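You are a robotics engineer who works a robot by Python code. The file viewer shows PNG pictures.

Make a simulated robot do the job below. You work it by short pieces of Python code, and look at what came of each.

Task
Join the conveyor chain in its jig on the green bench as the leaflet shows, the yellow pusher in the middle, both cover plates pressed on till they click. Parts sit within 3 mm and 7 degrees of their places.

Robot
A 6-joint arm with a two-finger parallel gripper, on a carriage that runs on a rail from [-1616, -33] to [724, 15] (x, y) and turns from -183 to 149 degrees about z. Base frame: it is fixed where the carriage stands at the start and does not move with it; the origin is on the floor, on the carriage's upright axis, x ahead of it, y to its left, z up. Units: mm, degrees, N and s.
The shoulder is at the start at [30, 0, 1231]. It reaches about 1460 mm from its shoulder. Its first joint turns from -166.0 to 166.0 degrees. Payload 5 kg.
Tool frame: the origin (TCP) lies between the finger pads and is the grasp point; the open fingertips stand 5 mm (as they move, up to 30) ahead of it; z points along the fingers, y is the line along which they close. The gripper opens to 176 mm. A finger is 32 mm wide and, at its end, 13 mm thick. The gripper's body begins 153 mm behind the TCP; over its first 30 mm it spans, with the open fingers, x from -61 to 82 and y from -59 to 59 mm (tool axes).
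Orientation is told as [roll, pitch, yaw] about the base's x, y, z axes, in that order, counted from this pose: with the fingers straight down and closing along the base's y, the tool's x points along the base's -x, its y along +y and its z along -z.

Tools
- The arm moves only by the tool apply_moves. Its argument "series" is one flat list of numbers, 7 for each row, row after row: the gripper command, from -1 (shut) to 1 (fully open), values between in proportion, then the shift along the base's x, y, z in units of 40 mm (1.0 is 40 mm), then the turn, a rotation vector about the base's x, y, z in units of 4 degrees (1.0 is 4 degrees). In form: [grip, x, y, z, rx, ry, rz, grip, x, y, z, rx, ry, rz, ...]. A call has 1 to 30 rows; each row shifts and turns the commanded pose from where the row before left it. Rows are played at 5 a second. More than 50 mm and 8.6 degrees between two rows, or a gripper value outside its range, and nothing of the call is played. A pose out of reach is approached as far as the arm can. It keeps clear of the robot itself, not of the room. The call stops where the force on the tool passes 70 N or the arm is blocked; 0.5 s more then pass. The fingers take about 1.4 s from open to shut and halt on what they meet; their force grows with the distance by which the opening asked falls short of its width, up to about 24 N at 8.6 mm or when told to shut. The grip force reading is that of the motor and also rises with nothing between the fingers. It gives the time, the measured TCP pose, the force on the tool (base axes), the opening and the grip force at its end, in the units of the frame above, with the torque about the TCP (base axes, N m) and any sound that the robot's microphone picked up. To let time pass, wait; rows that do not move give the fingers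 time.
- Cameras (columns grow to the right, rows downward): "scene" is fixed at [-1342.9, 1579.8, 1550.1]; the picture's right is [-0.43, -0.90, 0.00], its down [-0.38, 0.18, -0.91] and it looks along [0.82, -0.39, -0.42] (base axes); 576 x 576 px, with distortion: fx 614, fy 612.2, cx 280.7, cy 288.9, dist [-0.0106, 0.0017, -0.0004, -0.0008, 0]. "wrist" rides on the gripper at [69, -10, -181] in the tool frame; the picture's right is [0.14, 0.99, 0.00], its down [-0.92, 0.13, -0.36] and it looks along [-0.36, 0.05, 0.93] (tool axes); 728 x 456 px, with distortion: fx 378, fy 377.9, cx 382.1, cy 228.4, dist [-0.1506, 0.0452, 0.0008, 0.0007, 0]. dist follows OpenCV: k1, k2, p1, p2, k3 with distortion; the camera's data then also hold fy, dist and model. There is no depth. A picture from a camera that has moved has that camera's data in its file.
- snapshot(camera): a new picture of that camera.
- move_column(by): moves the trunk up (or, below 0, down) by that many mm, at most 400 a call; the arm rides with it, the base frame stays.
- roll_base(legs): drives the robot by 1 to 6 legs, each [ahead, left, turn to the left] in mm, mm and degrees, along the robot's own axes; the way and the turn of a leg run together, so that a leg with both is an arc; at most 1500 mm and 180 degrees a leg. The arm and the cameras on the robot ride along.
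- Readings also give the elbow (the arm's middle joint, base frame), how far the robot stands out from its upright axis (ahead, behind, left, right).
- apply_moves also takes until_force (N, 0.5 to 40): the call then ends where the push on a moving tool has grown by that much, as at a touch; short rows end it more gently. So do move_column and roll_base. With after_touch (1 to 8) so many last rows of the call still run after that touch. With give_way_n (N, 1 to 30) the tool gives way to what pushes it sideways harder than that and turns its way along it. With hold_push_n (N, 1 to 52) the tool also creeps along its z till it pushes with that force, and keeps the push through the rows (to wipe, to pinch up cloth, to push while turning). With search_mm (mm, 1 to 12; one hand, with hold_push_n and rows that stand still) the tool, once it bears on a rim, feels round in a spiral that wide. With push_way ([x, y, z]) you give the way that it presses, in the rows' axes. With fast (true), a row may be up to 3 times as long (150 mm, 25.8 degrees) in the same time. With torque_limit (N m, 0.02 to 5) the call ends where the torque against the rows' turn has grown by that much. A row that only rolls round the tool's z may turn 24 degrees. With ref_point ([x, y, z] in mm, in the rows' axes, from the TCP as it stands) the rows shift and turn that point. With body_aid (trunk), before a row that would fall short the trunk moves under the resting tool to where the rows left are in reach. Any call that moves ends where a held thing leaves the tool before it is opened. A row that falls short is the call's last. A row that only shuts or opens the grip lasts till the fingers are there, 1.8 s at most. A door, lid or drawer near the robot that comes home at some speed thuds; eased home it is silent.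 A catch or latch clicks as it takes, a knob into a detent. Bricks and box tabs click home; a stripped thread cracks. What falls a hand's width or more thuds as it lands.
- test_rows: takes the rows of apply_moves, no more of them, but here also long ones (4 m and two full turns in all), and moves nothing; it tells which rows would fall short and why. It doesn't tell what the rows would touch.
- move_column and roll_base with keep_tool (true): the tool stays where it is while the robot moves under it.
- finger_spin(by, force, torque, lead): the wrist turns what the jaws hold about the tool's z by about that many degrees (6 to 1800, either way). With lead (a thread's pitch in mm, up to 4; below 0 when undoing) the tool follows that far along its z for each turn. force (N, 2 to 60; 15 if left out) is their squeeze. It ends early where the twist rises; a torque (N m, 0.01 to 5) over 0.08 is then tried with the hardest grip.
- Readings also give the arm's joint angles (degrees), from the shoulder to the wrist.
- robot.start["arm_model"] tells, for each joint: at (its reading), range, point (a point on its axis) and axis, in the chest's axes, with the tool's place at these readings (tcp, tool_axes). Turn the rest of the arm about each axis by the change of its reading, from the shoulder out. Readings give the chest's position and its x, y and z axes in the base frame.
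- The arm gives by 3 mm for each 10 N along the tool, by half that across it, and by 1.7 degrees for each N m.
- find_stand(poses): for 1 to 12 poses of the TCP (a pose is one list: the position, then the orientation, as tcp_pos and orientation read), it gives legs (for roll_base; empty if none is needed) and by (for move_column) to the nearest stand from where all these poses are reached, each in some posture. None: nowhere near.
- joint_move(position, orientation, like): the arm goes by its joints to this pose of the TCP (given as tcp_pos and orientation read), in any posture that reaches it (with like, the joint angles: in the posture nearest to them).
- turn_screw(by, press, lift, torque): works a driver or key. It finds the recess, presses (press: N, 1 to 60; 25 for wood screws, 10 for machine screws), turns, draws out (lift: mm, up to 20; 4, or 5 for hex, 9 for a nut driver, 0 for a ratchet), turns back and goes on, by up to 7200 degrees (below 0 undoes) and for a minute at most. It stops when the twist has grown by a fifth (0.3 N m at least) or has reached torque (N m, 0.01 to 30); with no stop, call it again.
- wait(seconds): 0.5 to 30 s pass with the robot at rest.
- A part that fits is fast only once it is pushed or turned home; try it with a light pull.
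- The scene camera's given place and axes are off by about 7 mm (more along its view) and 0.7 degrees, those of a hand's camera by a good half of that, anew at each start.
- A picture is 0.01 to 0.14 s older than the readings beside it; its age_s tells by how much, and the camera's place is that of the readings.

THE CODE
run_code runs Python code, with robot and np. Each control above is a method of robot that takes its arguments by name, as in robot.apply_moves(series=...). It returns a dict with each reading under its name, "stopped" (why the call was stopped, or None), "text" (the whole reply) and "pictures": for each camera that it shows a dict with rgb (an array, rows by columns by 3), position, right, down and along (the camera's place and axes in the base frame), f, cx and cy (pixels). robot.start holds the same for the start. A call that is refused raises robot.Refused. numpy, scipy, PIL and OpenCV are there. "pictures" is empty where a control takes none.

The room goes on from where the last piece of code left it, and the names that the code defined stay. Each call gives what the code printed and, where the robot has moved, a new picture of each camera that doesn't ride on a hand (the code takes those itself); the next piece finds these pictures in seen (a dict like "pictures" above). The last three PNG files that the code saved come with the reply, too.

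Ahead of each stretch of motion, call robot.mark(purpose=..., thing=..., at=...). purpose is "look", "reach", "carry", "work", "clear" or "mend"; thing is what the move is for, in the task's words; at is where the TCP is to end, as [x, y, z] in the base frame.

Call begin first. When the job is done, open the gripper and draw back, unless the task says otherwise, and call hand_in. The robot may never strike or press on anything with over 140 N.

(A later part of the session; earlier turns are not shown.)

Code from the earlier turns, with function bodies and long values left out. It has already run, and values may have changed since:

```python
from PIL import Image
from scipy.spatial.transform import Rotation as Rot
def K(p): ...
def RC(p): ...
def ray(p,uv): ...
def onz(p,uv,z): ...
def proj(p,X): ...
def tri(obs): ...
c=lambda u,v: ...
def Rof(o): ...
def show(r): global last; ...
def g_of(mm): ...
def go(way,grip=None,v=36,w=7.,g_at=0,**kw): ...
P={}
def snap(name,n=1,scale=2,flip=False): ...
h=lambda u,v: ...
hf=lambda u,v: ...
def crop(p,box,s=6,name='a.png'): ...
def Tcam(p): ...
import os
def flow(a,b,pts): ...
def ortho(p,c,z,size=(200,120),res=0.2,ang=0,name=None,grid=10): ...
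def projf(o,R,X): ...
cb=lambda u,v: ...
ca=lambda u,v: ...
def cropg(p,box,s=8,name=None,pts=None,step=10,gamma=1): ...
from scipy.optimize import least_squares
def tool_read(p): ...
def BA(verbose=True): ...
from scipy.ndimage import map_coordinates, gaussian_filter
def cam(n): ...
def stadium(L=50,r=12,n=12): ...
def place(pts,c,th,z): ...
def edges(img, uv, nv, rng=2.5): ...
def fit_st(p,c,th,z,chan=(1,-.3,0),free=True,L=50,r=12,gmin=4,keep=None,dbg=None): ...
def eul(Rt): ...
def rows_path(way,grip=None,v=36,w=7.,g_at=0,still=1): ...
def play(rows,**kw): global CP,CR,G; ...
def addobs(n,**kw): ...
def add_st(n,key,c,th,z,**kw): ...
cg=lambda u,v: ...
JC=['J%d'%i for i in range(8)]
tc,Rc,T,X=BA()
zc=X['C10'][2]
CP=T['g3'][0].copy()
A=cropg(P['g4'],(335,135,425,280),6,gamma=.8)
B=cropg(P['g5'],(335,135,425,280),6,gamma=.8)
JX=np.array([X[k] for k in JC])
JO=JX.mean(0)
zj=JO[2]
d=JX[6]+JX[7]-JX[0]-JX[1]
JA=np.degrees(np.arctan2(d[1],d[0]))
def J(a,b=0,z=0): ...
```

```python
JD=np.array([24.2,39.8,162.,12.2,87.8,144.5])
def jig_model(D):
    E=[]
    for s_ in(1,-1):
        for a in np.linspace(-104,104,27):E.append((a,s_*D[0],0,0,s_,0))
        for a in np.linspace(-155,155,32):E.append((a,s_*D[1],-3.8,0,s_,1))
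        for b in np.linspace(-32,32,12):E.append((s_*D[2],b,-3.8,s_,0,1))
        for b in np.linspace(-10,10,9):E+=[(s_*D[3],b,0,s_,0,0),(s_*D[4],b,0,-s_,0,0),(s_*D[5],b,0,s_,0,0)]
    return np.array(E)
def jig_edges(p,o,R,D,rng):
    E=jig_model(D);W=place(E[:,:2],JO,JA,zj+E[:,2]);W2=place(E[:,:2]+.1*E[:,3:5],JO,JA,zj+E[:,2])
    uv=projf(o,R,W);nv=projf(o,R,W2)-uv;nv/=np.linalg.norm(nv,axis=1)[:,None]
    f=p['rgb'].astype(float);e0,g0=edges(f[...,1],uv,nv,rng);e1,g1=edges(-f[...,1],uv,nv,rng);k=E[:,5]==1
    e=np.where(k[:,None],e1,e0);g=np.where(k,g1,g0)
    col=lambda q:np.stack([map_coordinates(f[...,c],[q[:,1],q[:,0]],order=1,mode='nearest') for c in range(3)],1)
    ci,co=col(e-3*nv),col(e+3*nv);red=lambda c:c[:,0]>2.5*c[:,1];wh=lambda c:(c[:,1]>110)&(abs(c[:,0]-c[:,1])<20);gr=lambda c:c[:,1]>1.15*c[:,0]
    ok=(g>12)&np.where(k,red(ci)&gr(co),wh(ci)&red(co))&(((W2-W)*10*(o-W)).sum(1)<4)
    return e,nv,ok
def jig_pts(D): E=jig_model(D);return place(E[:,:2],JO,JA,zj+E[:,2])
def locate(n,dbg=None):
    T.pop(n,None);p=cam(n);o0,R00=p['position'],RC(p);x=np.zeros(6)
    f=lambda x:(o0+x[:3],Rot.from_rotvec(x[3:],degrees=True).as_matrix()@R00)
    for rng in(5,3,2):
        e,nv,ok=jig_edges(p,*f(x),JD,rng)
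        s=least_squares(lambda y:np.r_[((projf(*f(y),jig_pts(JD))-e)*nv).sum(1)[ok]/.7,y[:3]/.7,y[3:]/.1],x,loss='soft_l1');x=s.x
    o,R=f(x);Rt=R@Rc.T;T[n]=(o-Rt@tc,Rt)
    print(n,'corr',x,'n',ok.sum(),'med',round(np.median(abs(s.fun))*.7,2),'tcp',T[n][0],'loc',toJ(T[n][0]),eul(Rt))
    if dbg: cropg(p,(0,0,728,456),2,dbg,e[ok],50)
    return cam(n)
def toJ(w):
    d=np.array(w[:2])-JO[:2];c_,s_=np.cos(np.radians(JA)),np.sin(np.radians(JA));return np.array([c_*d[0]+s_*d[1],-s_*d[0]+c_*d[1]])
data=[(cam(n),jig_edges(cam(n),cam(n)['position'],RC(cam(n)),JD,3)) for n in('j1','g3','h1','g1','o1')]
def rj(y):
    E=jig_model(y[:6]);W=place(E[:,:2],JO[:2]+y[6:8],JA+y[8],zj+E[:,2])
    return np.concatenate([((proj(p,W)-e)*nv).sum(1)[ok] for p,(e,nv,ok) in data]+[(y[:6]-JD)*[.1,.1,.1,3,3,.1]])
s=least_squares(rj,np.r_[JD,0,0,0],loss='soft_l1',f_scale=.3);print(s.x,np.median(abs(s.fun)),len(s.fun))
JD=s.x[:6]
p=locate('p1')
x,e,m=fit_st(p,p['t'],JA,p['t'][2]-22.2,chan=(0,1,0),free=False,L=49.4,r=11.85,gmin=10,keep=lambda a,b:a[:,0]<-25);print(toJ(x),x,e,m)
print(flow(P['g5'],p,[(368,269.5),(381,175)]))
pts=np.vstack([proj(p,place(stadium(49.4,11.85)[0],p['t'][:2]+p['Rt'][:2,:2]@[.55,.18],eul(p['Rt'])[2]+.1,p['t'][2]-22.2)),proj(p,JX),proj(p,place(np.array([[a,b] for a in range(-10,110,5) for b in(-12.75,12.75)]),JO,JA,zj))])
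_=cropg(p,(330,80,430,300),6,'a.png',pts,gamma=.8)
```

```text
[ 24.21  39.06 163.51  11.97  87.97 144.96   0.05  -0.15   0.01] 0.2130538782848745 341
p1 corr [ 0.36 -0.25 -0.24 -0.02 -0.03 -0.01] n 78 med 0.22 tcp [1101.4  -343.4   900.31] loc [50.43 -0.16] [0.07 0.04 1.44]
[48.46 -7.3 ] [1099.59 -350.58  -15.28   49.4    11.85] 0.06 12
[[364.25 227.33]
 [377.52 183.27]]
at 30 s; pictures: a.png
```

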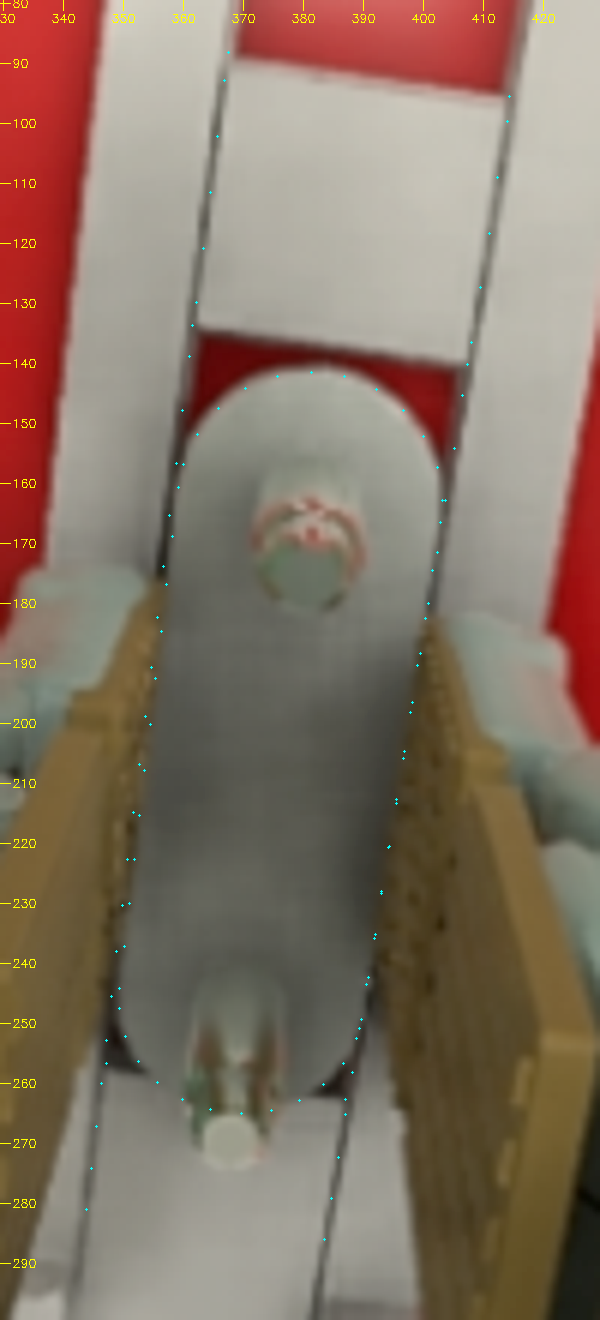

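```python
def rel(d,**kw): return go([(CP+np.array(d,float),None)],**kw)
rel((0,0,-9),v=1,still=0,until_force=2.5)
snap('p2',8);p=locate('p2');os.remove('p2.png')
def chk(p,off,dz,a0,name='a.png',dth=0):
    c=p['t'][:2]+p['Rt'][:2,:]@[off[0],off[1],dz];print('part at',toJ(c),'ang',eul(p['Rt'])[2]+dth-JA)
    pts=np.vstack([proj(p,place(stadium(49.4,11.85)[0],c,eul(p['Rt'])[2]+dth,p['t'][2]-dz)),proj(p,JX),proj(p,place(np.array([[a,b] for a in range(a0-60,a0+60,5) for b in(-12.75,12.75)]),JO,JA,zj))])
    cropg(p,(320,110,440,290),6,name,pts,gamma=.8)
chk(p,(.55,.15),22.2,50)
```

```text
{'stopped': "stopped in row 8: the force on the tool changed by as much as was asked; the commanded pose now lies on the row's line, as far along as the tool got", 'clock': 31.9, 'tcp_pos': [1102.0, -342.6, 893.6], 'orientation': [0.1, 0.0, 1.4], 'ft_force': [0.0, -0.1, 1.1], 'moment': [0.02, 0.03, 0.03], 'opening': 24.1, 'finger_force': 22.8}
   ['joint angles: [37.1, 41.9, 0.0, 129.1, 0.2, 9.1, -39.0]', "joints allow a turn about the tool's z of: [210.0, -130.0]", "stopped in row 8: the force on the tool changed by as much as was asked; the commanded pose now lies on the row's line, as far along as the tool got"]
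p2 corr [-0.32 -0.43 -0.03 -0.03 -0.01  0.06] n 75 med 0.28 tcp [1101.97 -343.    893.93] loc [51.01  0.22] [-0.03 -0.01  1.44]
part at [50.46  0.36] ang 0.13717260470055148
at 32 s; pictures: scene, a.png
```

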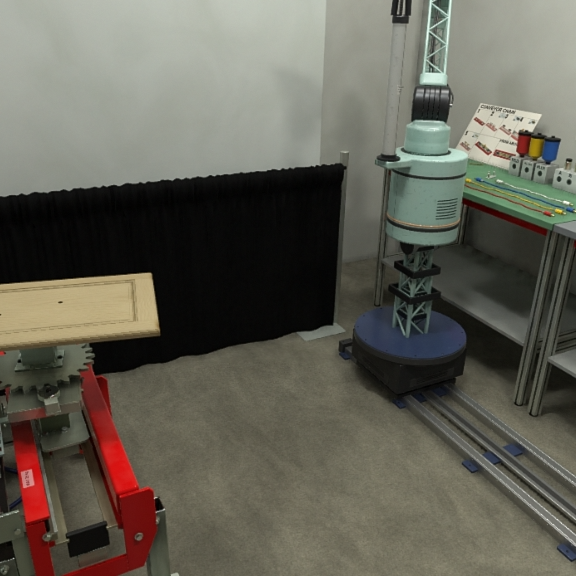

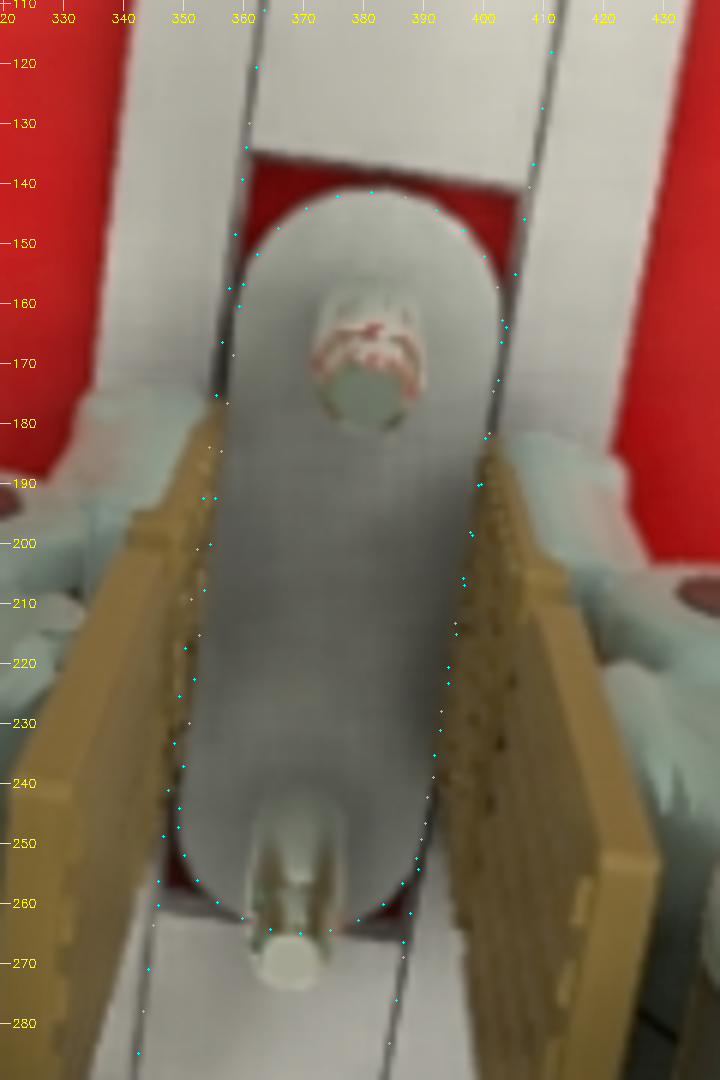

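```python
robot.mark(purpose='clear',thing='first pin link',at=[1102,-343,945])
play([[g_of(34),0,0,0,0,0,0]]*2)
snap('p3',8);p=locate('p3');os.remove('p3.png')
for n in('p2','p3'): print(n)
chk(p,(.55,.15),p['t'][2]-zj,50)
# pin height from the resting link in g4
p4=cam('g4')
for z in(880,882,884,886): a,b=onz(p4,(380.4,175.3),z),onz(p4,(367.5,269.2),z);print(z,(a+b)/2,np.linalg.norm(a-b))
```

```text
{'stopped': None, 'clock': 32.9, 'tcp_pos': [1101.6, -342.8, 895.2], 'orientation': [0.1, 0.2, 1.5], 'ft_force': [0.2, 0.9, 2.1], 'moment': [-0.03, 0.0, 0.04], 'opening': 34.2, 'finger_force': 0.1}
   ['mean force: [0.07, 0.64, 1.11]', 'joint angles: [37.1, 41.8, 0.0, 129.1, 0.1, 9.2, -38.8]', "joints allow a turn about the tool's z of: [210.0, -130.0]"]
p3 corr [ 0.22 -0.55 -1.02 -0.04  0.    0.08] n 77 med 0.23 tcp [1101.92 -342.95  894.43] loc [50.96  0.28] [0.1  0.03 1.51]
p2
p3
part at [50.4   0.47] ang 0.20653111044718075
880 [1039.48 -437.53  880.  ] 50.913892449347635
882 [1038.75 -437.76  882.  ] 50.339626746382635
884 [1038.02 -437.98  884.  ] 49.76536104341777
886 [1037.29 -438.21  886.  ] 49.191095340452776
at 33 s; pictures: scene, a.png
```

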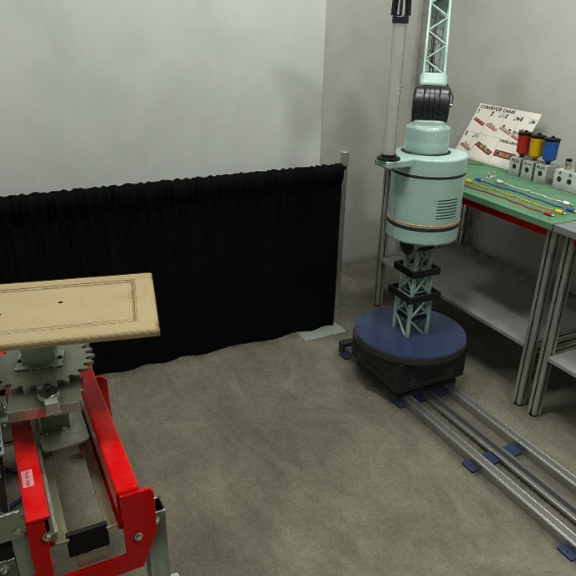

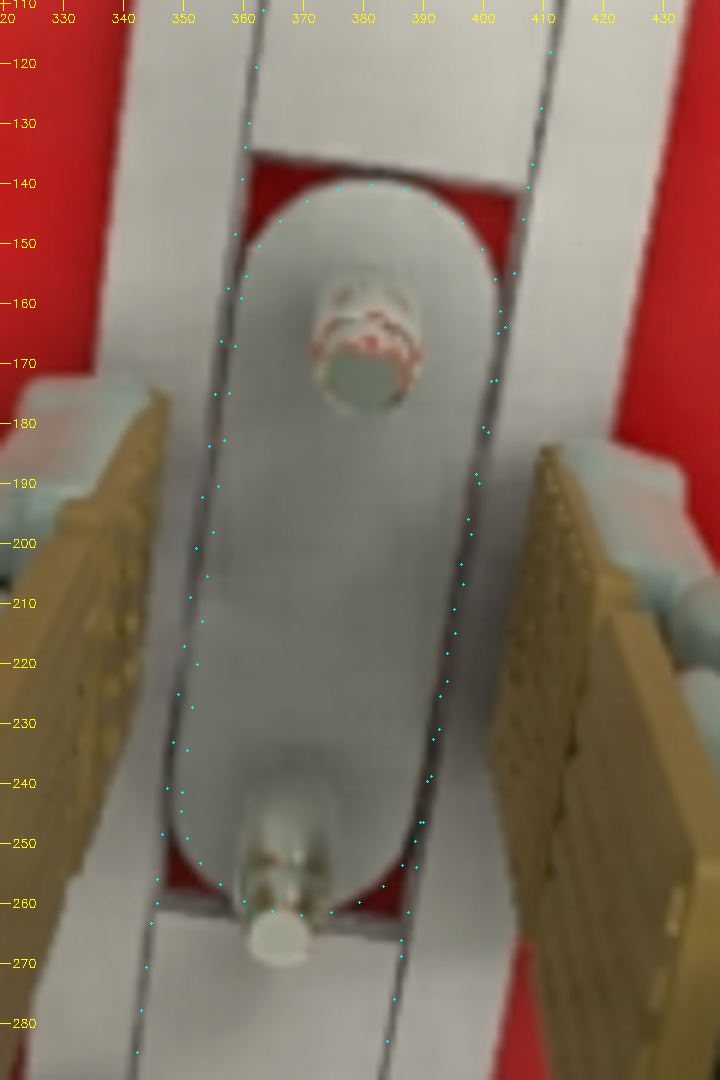

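```python
PIN=27.6
print([toJ(onz(p,uv,zj+PIN)) for uv in[(380.3,172.5),(366,265.5)]])
print('dispenser block',onz(cam('h1a'),h(401,262),853),onz(cam('j1'),h(112,693),853),onz(cam('j1'),h(232,720),853), 'red can', onz(cam('h1a'),h(180,300),970))
CP=p['t'].copy()
rows=rows_path([(CP+[0,0,40],None),((1070,-375,958),(0,0,-5)),((850,-530,950),(0,0,-70)),((828.7,-544,918),(0,0,-72.9))],g_of(40),still=2)
robot.mark(purpose='reach',thing='second pin link',at=[828.7,-544,879])
play(rows)
snap('g6',8);p=cam('g6');print(CP,p['t'],eul(p['Rt']))
print(fit_st(p,(828.7,-544),-72.8,zc))
```

```text
[array([25.25, -0.09]), array([75.43, -0.57])]
dispenser block [ 850.39 -671.27  853.  ] [ 784.51 -673.52  853.  ] [ 851.28 -668.56  853.  ] red can [ 839.54 -677.98  970.  ]
{'stopped': None, 'clock': 36.9, 'tcp_pos': [829.0, -543.6, 918.1], 'orientation': [-0.1, 0.2, -72.7], 'ft_force': [0.3, 0.6, 0.5], 'moment': [-0.05, 0.0, 0.0], 'opening': 40.2, 'finger_force': 0.1}
   ['mean force: [-0.36, -0.28, -0.41]', 'joint angles: [70.6, 39.7, 0.0, 128.6, -0.6, 12.0, 2.6]', "joints allow a turn about the tool's z of: [170.0, -170.0]"]
[ 828.7 -544.   918. ] [ 829.51 -544.2   917.2 ] [ -0.23   0.13 -72.8 ]
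(array([ 828.56, -543.77,  -72.61,   49.44,   11.87]), 0.09, 46)
at 37 s; pictures: scene, g6.png
```

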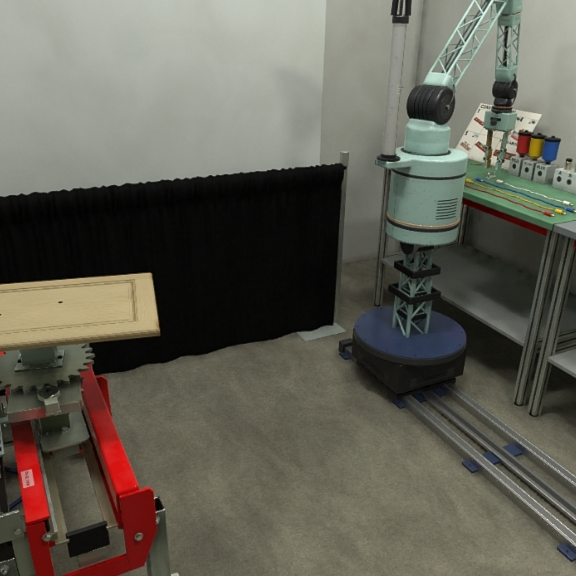

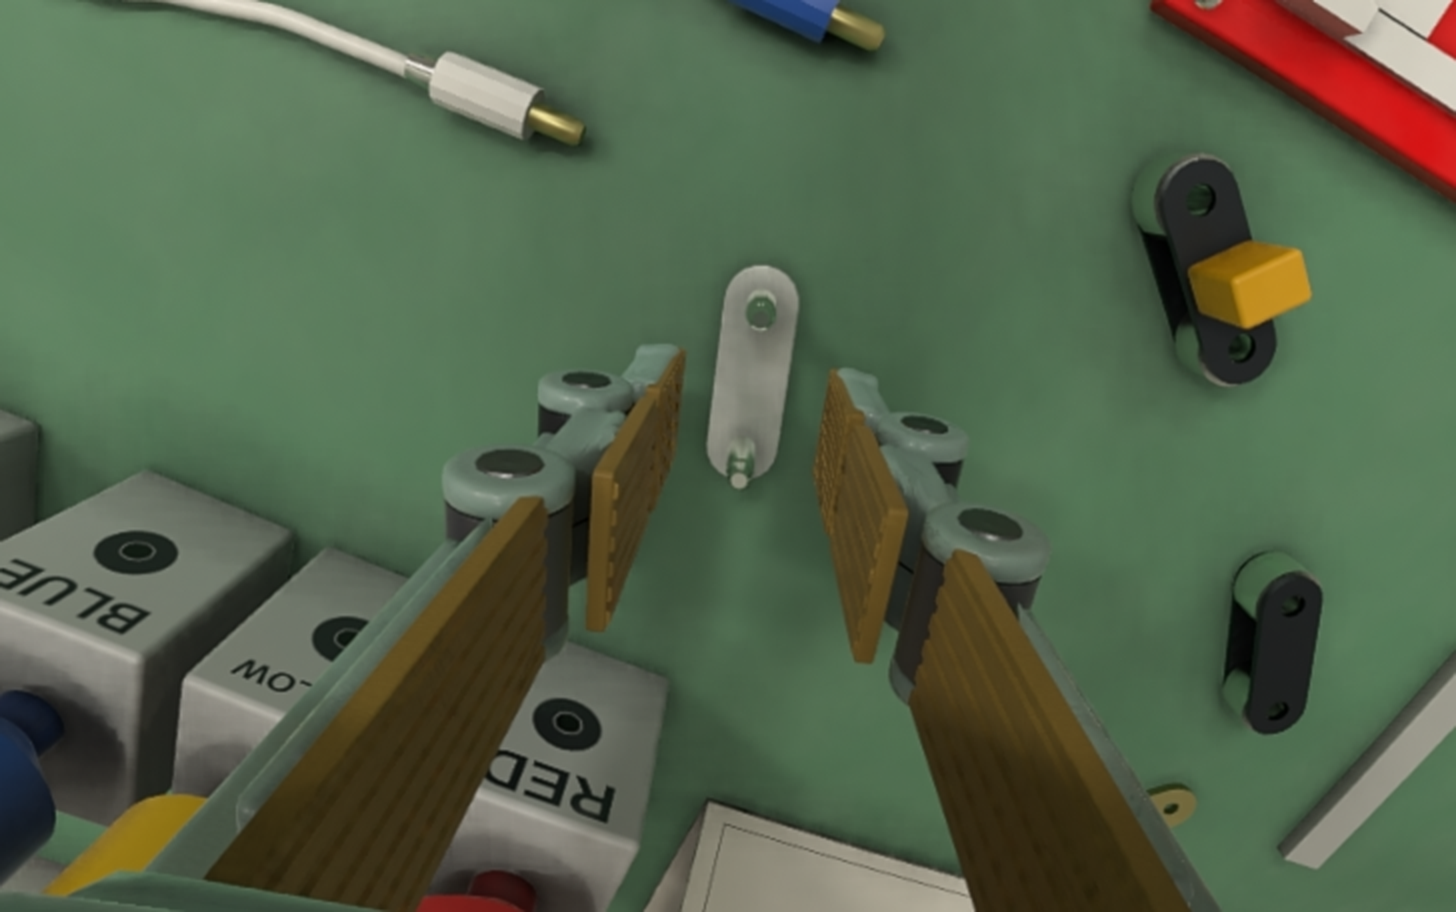

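```python
CP=p['t'].copy()
go([((828.6,-543.8,883.5),None)],g_of(33),v=15,still=0)
rel((0,0,-9),v=1.2,still=0,until_force=2.5)
play([[g_of(14),0,0,.4/40,0,0,0]]+[[g_of(14),0,0,0,0,0,0]]*3)
snap('g7',8);p=cam('g7');print(CP,p['t'],eul(p['Rt']))
x,e,m=fit_st(p,p['t'],-72.8,zc);print(x,e,m)
def intool(p,x,z): return p['Rt'].T@(np.array([x[0],x[1],z])-p['t']),x[2]-eul(p['Rt'])[2]
print(intool(p,x,zc))
A=cropg(P['g5'],(335,135,425,280),6,gamma=.8);B=cropg(P['g7'],(335,135,425,280),6,gamma=.8)
Image.fromarray(np.hstack([A,B])).save('a.png');os.remove('g7.png')
```

```text
{'stopped': None, 'clock': 38.3, 'tcp_pos': [828.8, -543.8, 884.1], 'orientation': [-0.2, 0.3, -72.7], 'ft_force': [-0.7, -1.0, 0.2], 'moment': [0.0, 0.01, 0.03], 'opening': 33.1, 'finger_force': 0.0}
   ['joint angles: [70.7, 43.0, 0.0, 128.7, -1.0, 8.6, 2.9]', "joints allow a turn about the tool's z of: [170.0, -170.0]"]
{'stopped': "stopped in row 7: the force on the tool changed by as much as was asked; the commanded pose now lies on the row's line, as far along as the tool got", 'clock': 40.2, 'tcp_pos': [829.9, -543.6, 877.6], 'orientation': [-0.1, 0.2, -72.7], 'ft_force': [-0.2, -0.7, -0.1], 'moment': [0.04, -0.01, -0.01], 'opening': 33.1, 'finger_force': 0.0}
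   ['joint angles: [70.6, 43.4, 0.0, 128.6, -0.9, 8.2, 2.8]', "joints allow a turn about the tool's z of: [170.0, -180.0]", "stopped in row 7: the force on the tool changed by as much as was asked; the commanded pose now lies on the row's line, as far along as the tool got"]
{'stopped': None, 'clock': 41.6, 'tcp_pos': [830.0, -543.6, 877.6], 'orientation': [-0.1, 0.2, -72.7], 'ft_force': [0.0, 0.8, -0.3], 'moment': [-0.02, 0.0, 0.0], 'opening': 24.0, 'finger_force': 22.0}
   ['mean force: [0.25, 0.08, -0.27]', 'joint angles: [70.7, 43.4, 0.0, 128.6, -0.8, 8.2, 2.8]', "joints allow a turn about the tool's z of: [170.0, -180.0]"]
[ 829.9 -543.6  878. ] [ 829.46 -544.31  878.33] [ -0.17   0.18 -72.85]
[ 829.17 -543.36  -72.71   49.48   11.76] 0.09 37
(array([ 0.92,  0.06, 21.9 ]), np.float64(0.13508440732617544))
at 42 s; pictures: scene, a.png
```

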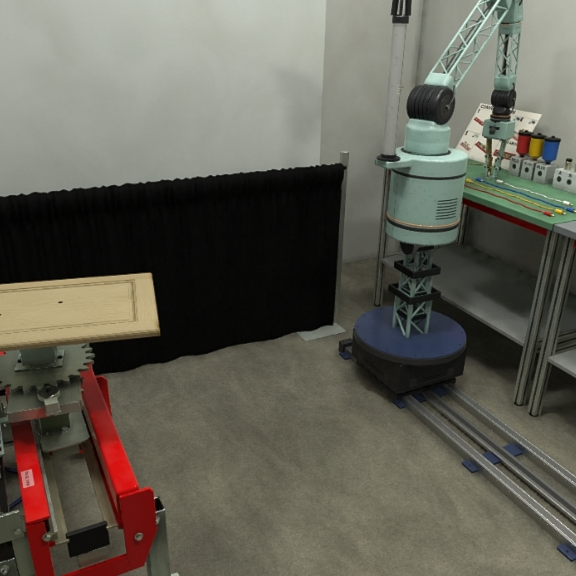

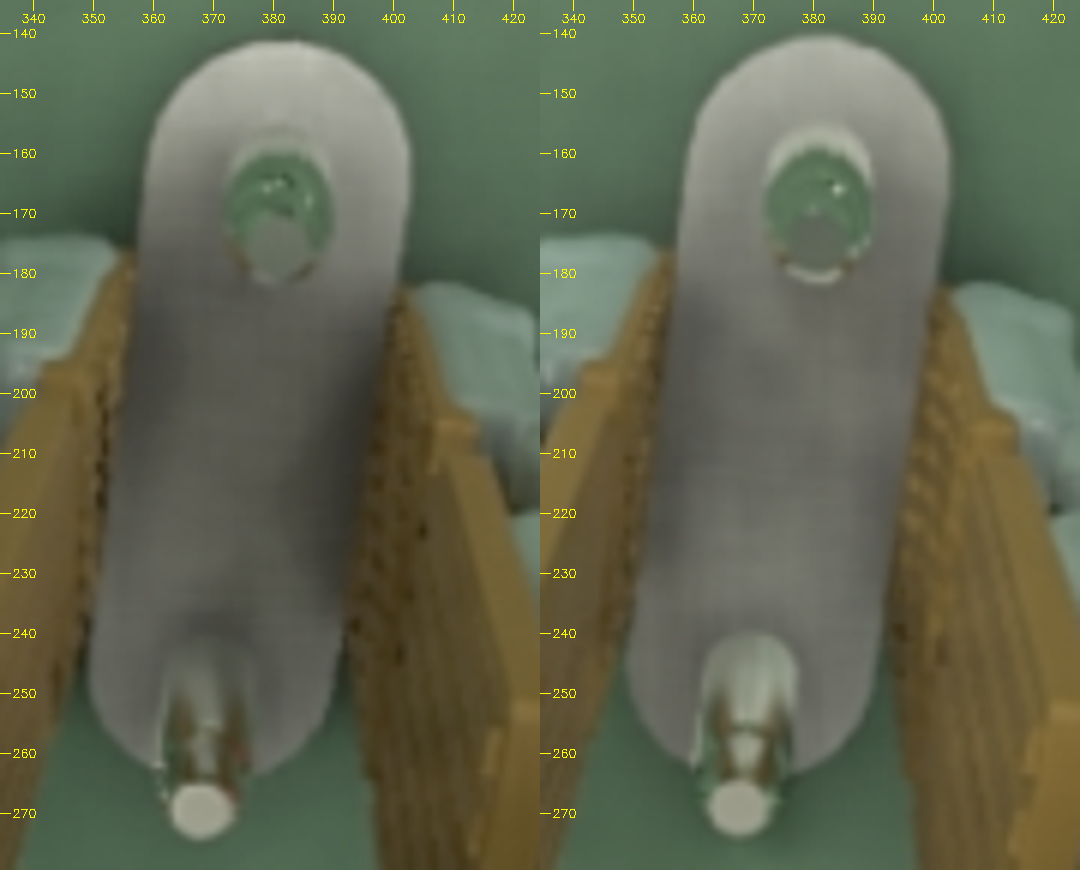

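```python
CP=p['t']+[0,0,.4]
robot.mark(purpose='carry',thing='second pin link',at=[float(v) for v in J(-49.2,0,894)])
go([((831,-541,910),None),((865,-500,945),(0,0,-55)),(J(-58,-12,940),(0,0,JA-2)),(J(-49.3,0,915),(0,0,JA)),(J(-49.3,0,898.5),(0,0,JA))],v=28,still=2)
snap('p4',8);p=locate('p4');print(CP);chk(p,(.85,.1),22.1,-50,dth=.1)
```

```text
{'stopped': None, 'clock': 45.5, 'tcp_pos': [999.3, -344.7, 900.3], 'orientation': [-0.2, 0.0, 1.4], 'ft_force': [0.8, -0.8, -1.5], 'moment': [-0.01, -0.02, 0.01], 'opening': 24.0, 'finger_force': 21.9}
   ['joint angles: [44.2, 39.7, 0.0, 138.6, -3.7, 1.6, -42.2]', "joints allow a turn about the tool's z of: [240.0, -160.0]"]
p4 corr [ 0.41 -0.33 -0.39 -0.03 -0.1   0.05] n 91 med 0.19 tcp [1000.07 -345.16  899.63] loc [-50.91   0.39] [-0.18 -0.13  1.52]
[1001.69 -345.52  898.5 ]
part at [-51.71   0.42] ang 0.312595730900604
at 45 s; pictures: scene, p4.png, a.png
```

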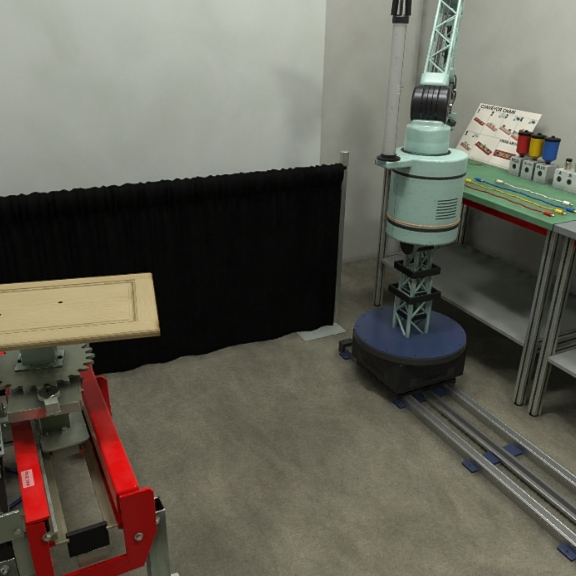

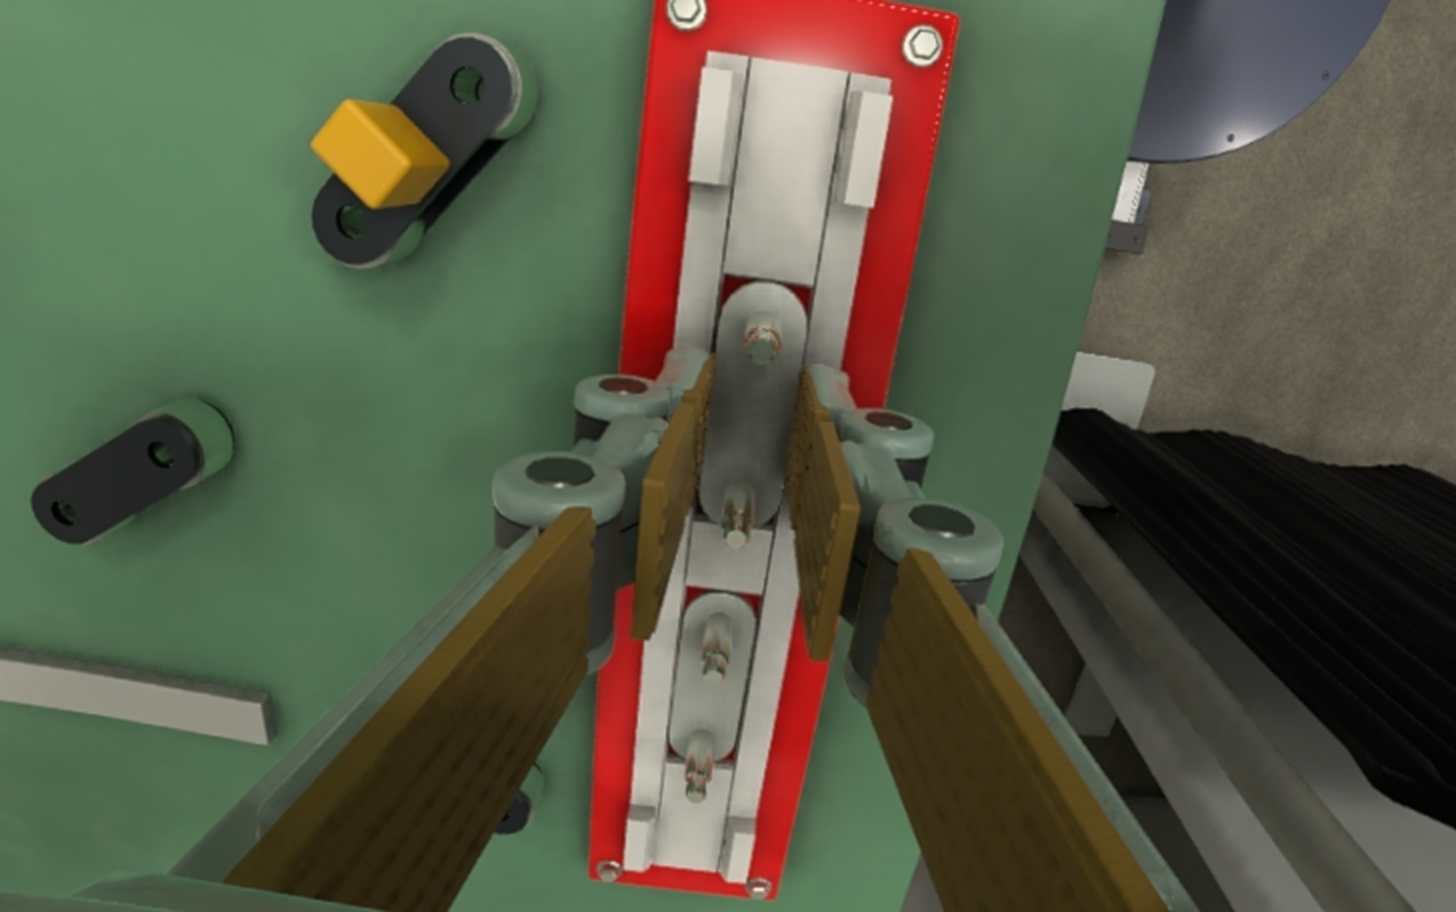

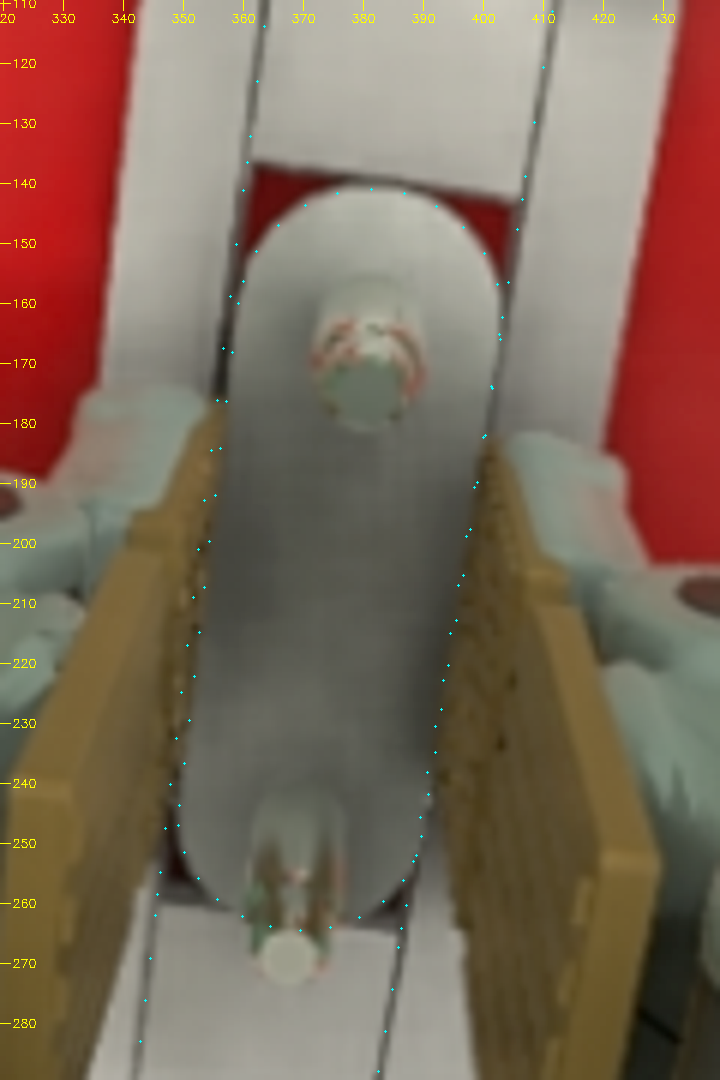

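```python
go([(CP+[1.2,-.5,-2],None),(CP+[1.2,-.5,-9],None)],v=1,still=0,until_force=2.5)
snap('p5',8);p=locate('p5');os.remove('p5.png');chk(p,(.85,.1),22.1,-50,dth=.1)
```

```text
{'stopped': "stopped in row 9: the force on the tool changed by as much as was asked; the commanded pose now lies on the row's line, as far along as the tool got", 'clock': 47.7, 'tcp_pos': [1000.2, -344.4, 893.7], 'orientation': [-0.2, 0.0, 1.4], 'ft_force': [-0.1, 0.0, 0.7], 'moment': [0.01, -0.05, 0.02], 'opening': 24.0, 'finger_force': 22.2}
   ['joint angles: [44.2, 40.4, 0.0, 138.5, -2.3, 1.1, -43.5]', "joints allow a turn about the tool's z of: [290.0, -230.0]", "stopped in row 9: the force on the tool changed by as much as was asked; the commanded pose now lies on the row's line, as far along as the tool got"]
p5 corr [-0.01 -0.62  0.06 -0.04 -0.19  0.07] n 92 med 0.17 tcp [1001.09 -345.58  893.88] loc [-49.9   -0.06] [-0.15 -0.13  1.47]
part at [-50.7   -0.02] ang 0.2642917095367834
at 48 s; pictures: scene, a.png
```

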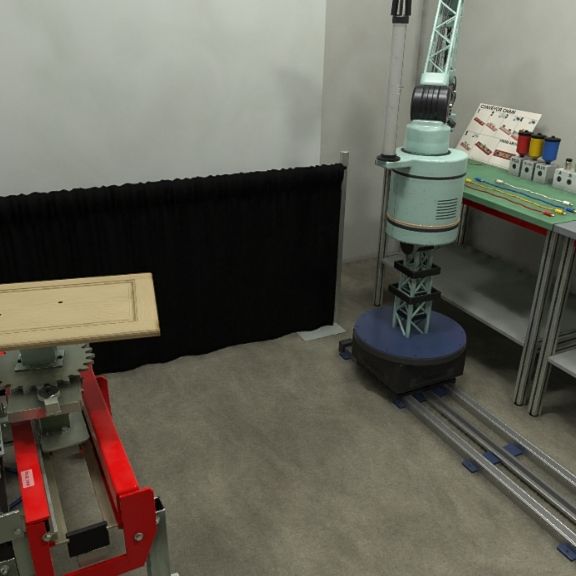

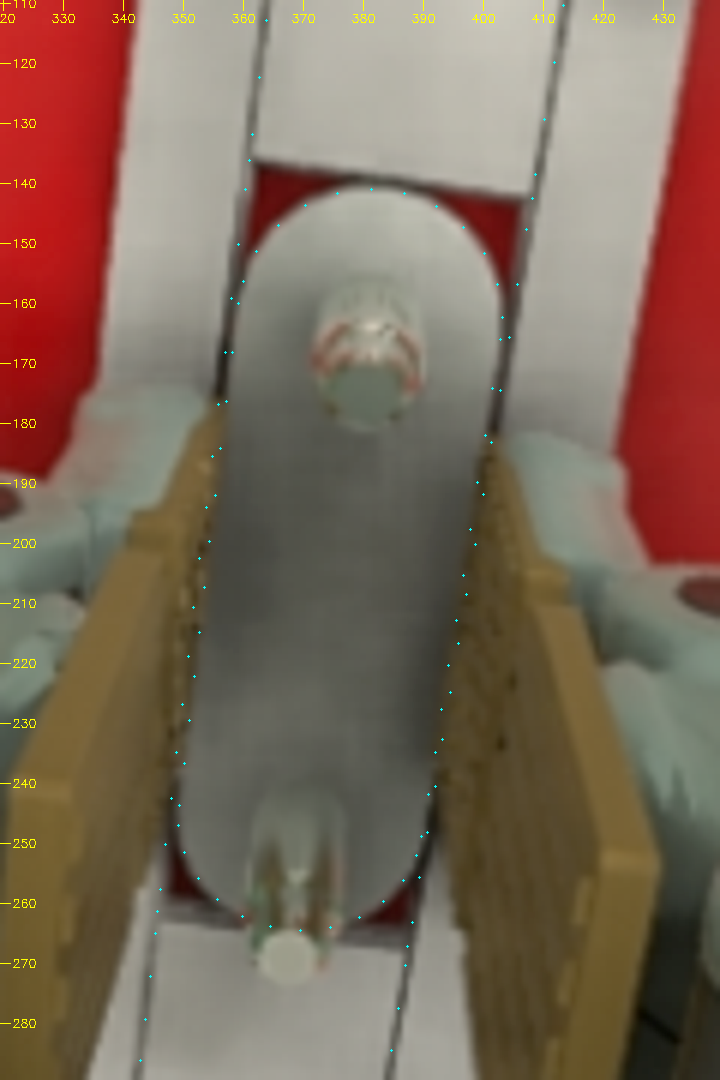

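```python
rel((.7,0,.2),still=2)
snap('p5b',8);p=locate('p5b');os.remove('p5b.png');chk(p,(.85,.1),22.1,-50,dth=.1)
e=toJ(p['t'])-[-49.15,-.05]
if abs(e).max()<.6:
    robot.mark(purpose='clear',thing='second pin link',at=[1002,-345.5,940])
    play([[g_of(34),0,0,0,0,0,0]]*2)
    snap('p6',8);p=locate('p6');chk(p,(.85,.1),p['t'][2]-zj,-50,dth=.1)
```

```text
{'stopped': None, 'clock': 48.3, 'tcp_pos': [1002.0, -345.2, 894.2], 'orientation': [-0.1, 0.1, 1.4], 'ft_force': [0.2, -0.1, 0.1], 'moment': [0.05, 0.02, 0.02], 'opening': 24.0, 'finger_force': 21.8}
   ['joint angles: [44.0, 40.4, 0.0, 138.3, -2.5, 1.3, -43.0]', "joints allow a turn about the tool's z of: [280.0, -200.0]"]
p5b corr [ 0.35  0.07 -0.47  0.   -0.09  0.1 ] n 97 med 0.19 tcp [1002.31 -345.12  894.11] loc [-48.67   0.38] [-0.04 -0.06  1.41]
part at [-49.5    0.46] ang 0.20610013056572485
{'stopped': None, 'clock': 49.0, 'tcp_pos': [1001.9, -345.3, 894.7], 'orientation': [-0.2, 0.0, 1.4], 'ft_force': [-0.1, -1.0, 2.2], 'moment': [0.02, 0.01, -0.03], 'opening': 34.4, 'finger_force': 0.2}
   ['mean force: [-0.27, -0.57, 1.36]', 'joint angles: [44.0, 40.4, 0.0, 138.4, -2.4, 1.2, -43.3]', "joints allow a turn about the tool's z of: [280.0, -200.0]"]
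p6 corr [ 0.48  0.07 -0.53  0.   -0.07  0.11] n 97 med 0.12 tcp [1002.33 -345.26  894.57] loc [-48.65   0.24] [-0.08 -0.11  1.46]
part at [-49.45   0.3 ] ang 0.25681492977692955
at 49 s; pictures: scene, p6.png, a.png
```

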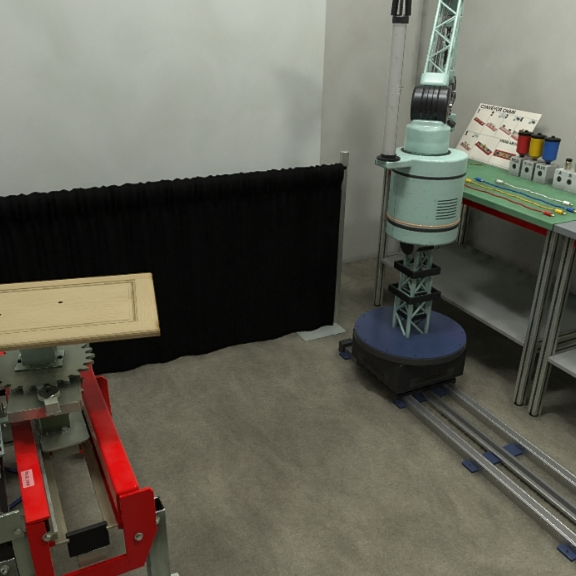

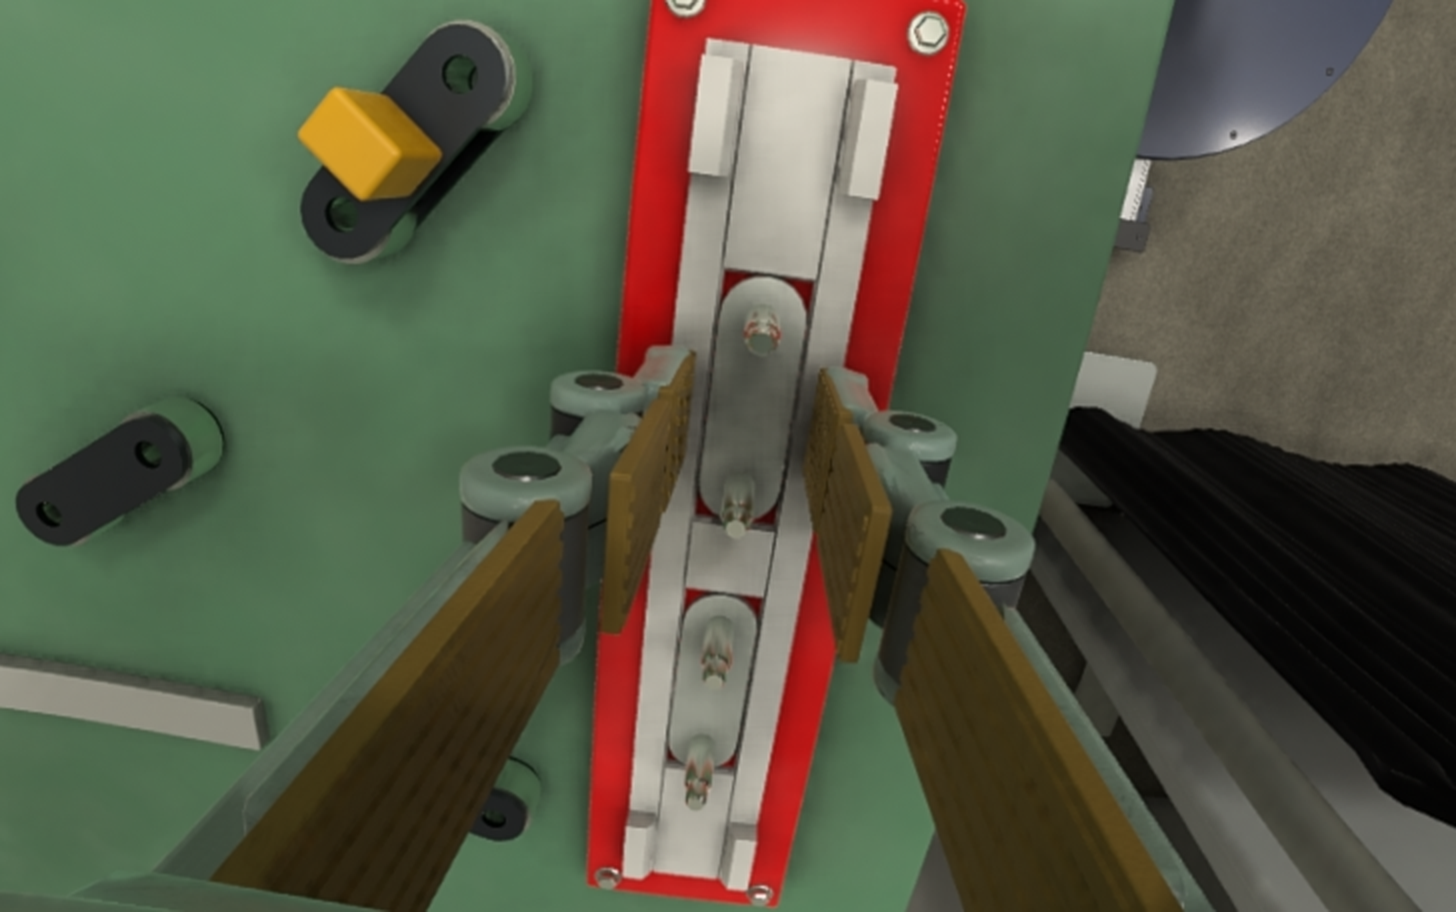

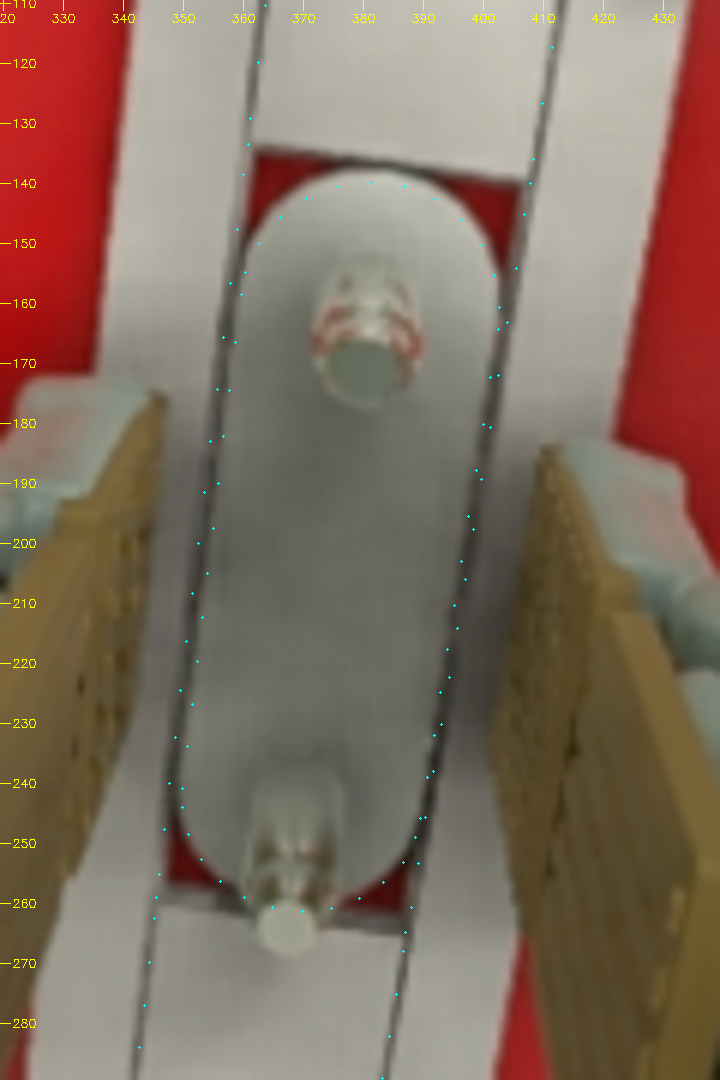

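```python
p=cam('p6');print([toJ(onz(p,uv,zj+PIN)) for uv in[(380.6,171),(367.3,264)]])
p4=locate('g4')
for a,b in[((851,195),(1292,236)),((878,198),(1317,244)),((896,83),(1372,137)),((718,175),(1188,182))]:
    w,e=tri([(p,h(*a)),(p4,h(*b))]);print(toJ(w),w[2]-zj,e)
w,e=tri([(p,h(298,134)),(cam('g6'),h(1247,327))]);print('pusher top',w,e)
_=ortho(cam('g4'),X['pb'],X['pb'][2],(80,40),0.08,-38.7,'a.png',grid=5)
_=ortho(p,J(-110),zj+8,(100,60),0.08,JA,'b.png',grid=5)
_=cropg(P['g2'],(570,345,690,425),10,'c.png',gamma=.55)
```

```text
[array([-75.09,  -0.06]), array([-25.06,  -0.05])]
g4 corr [ 0.12 -0.48  0.71  0.01 -0.02  0.04] n 54 med 0.22 tcp [1038.59 -438.22  879.38] loc [-14.52 -93.52] [ 0.12 -0.07 12.74]
[-111.47   17.32] 6.519064459630727 [array([0. , 0.2]), array([ 0. , -0.2])]
[-111.98   23.97] 7.917325736946168 [array([-0. , -0.1]), array([-0. ,  0.1])]
[-139.67   23.41] 8.192547243337003 [array([0. , 0.1]), array([ 0. , -0.1])]
[-111.7   -16.45] 8.807657445718291 [array([-0., -0.]), array([-0. ,  0.1])]
pusher top [ 942.71 -459.76  898.02] [array([ 0., -0.]), array([0., 0.])]
at 49 s; pictures: a.png, b.png, c.png
```

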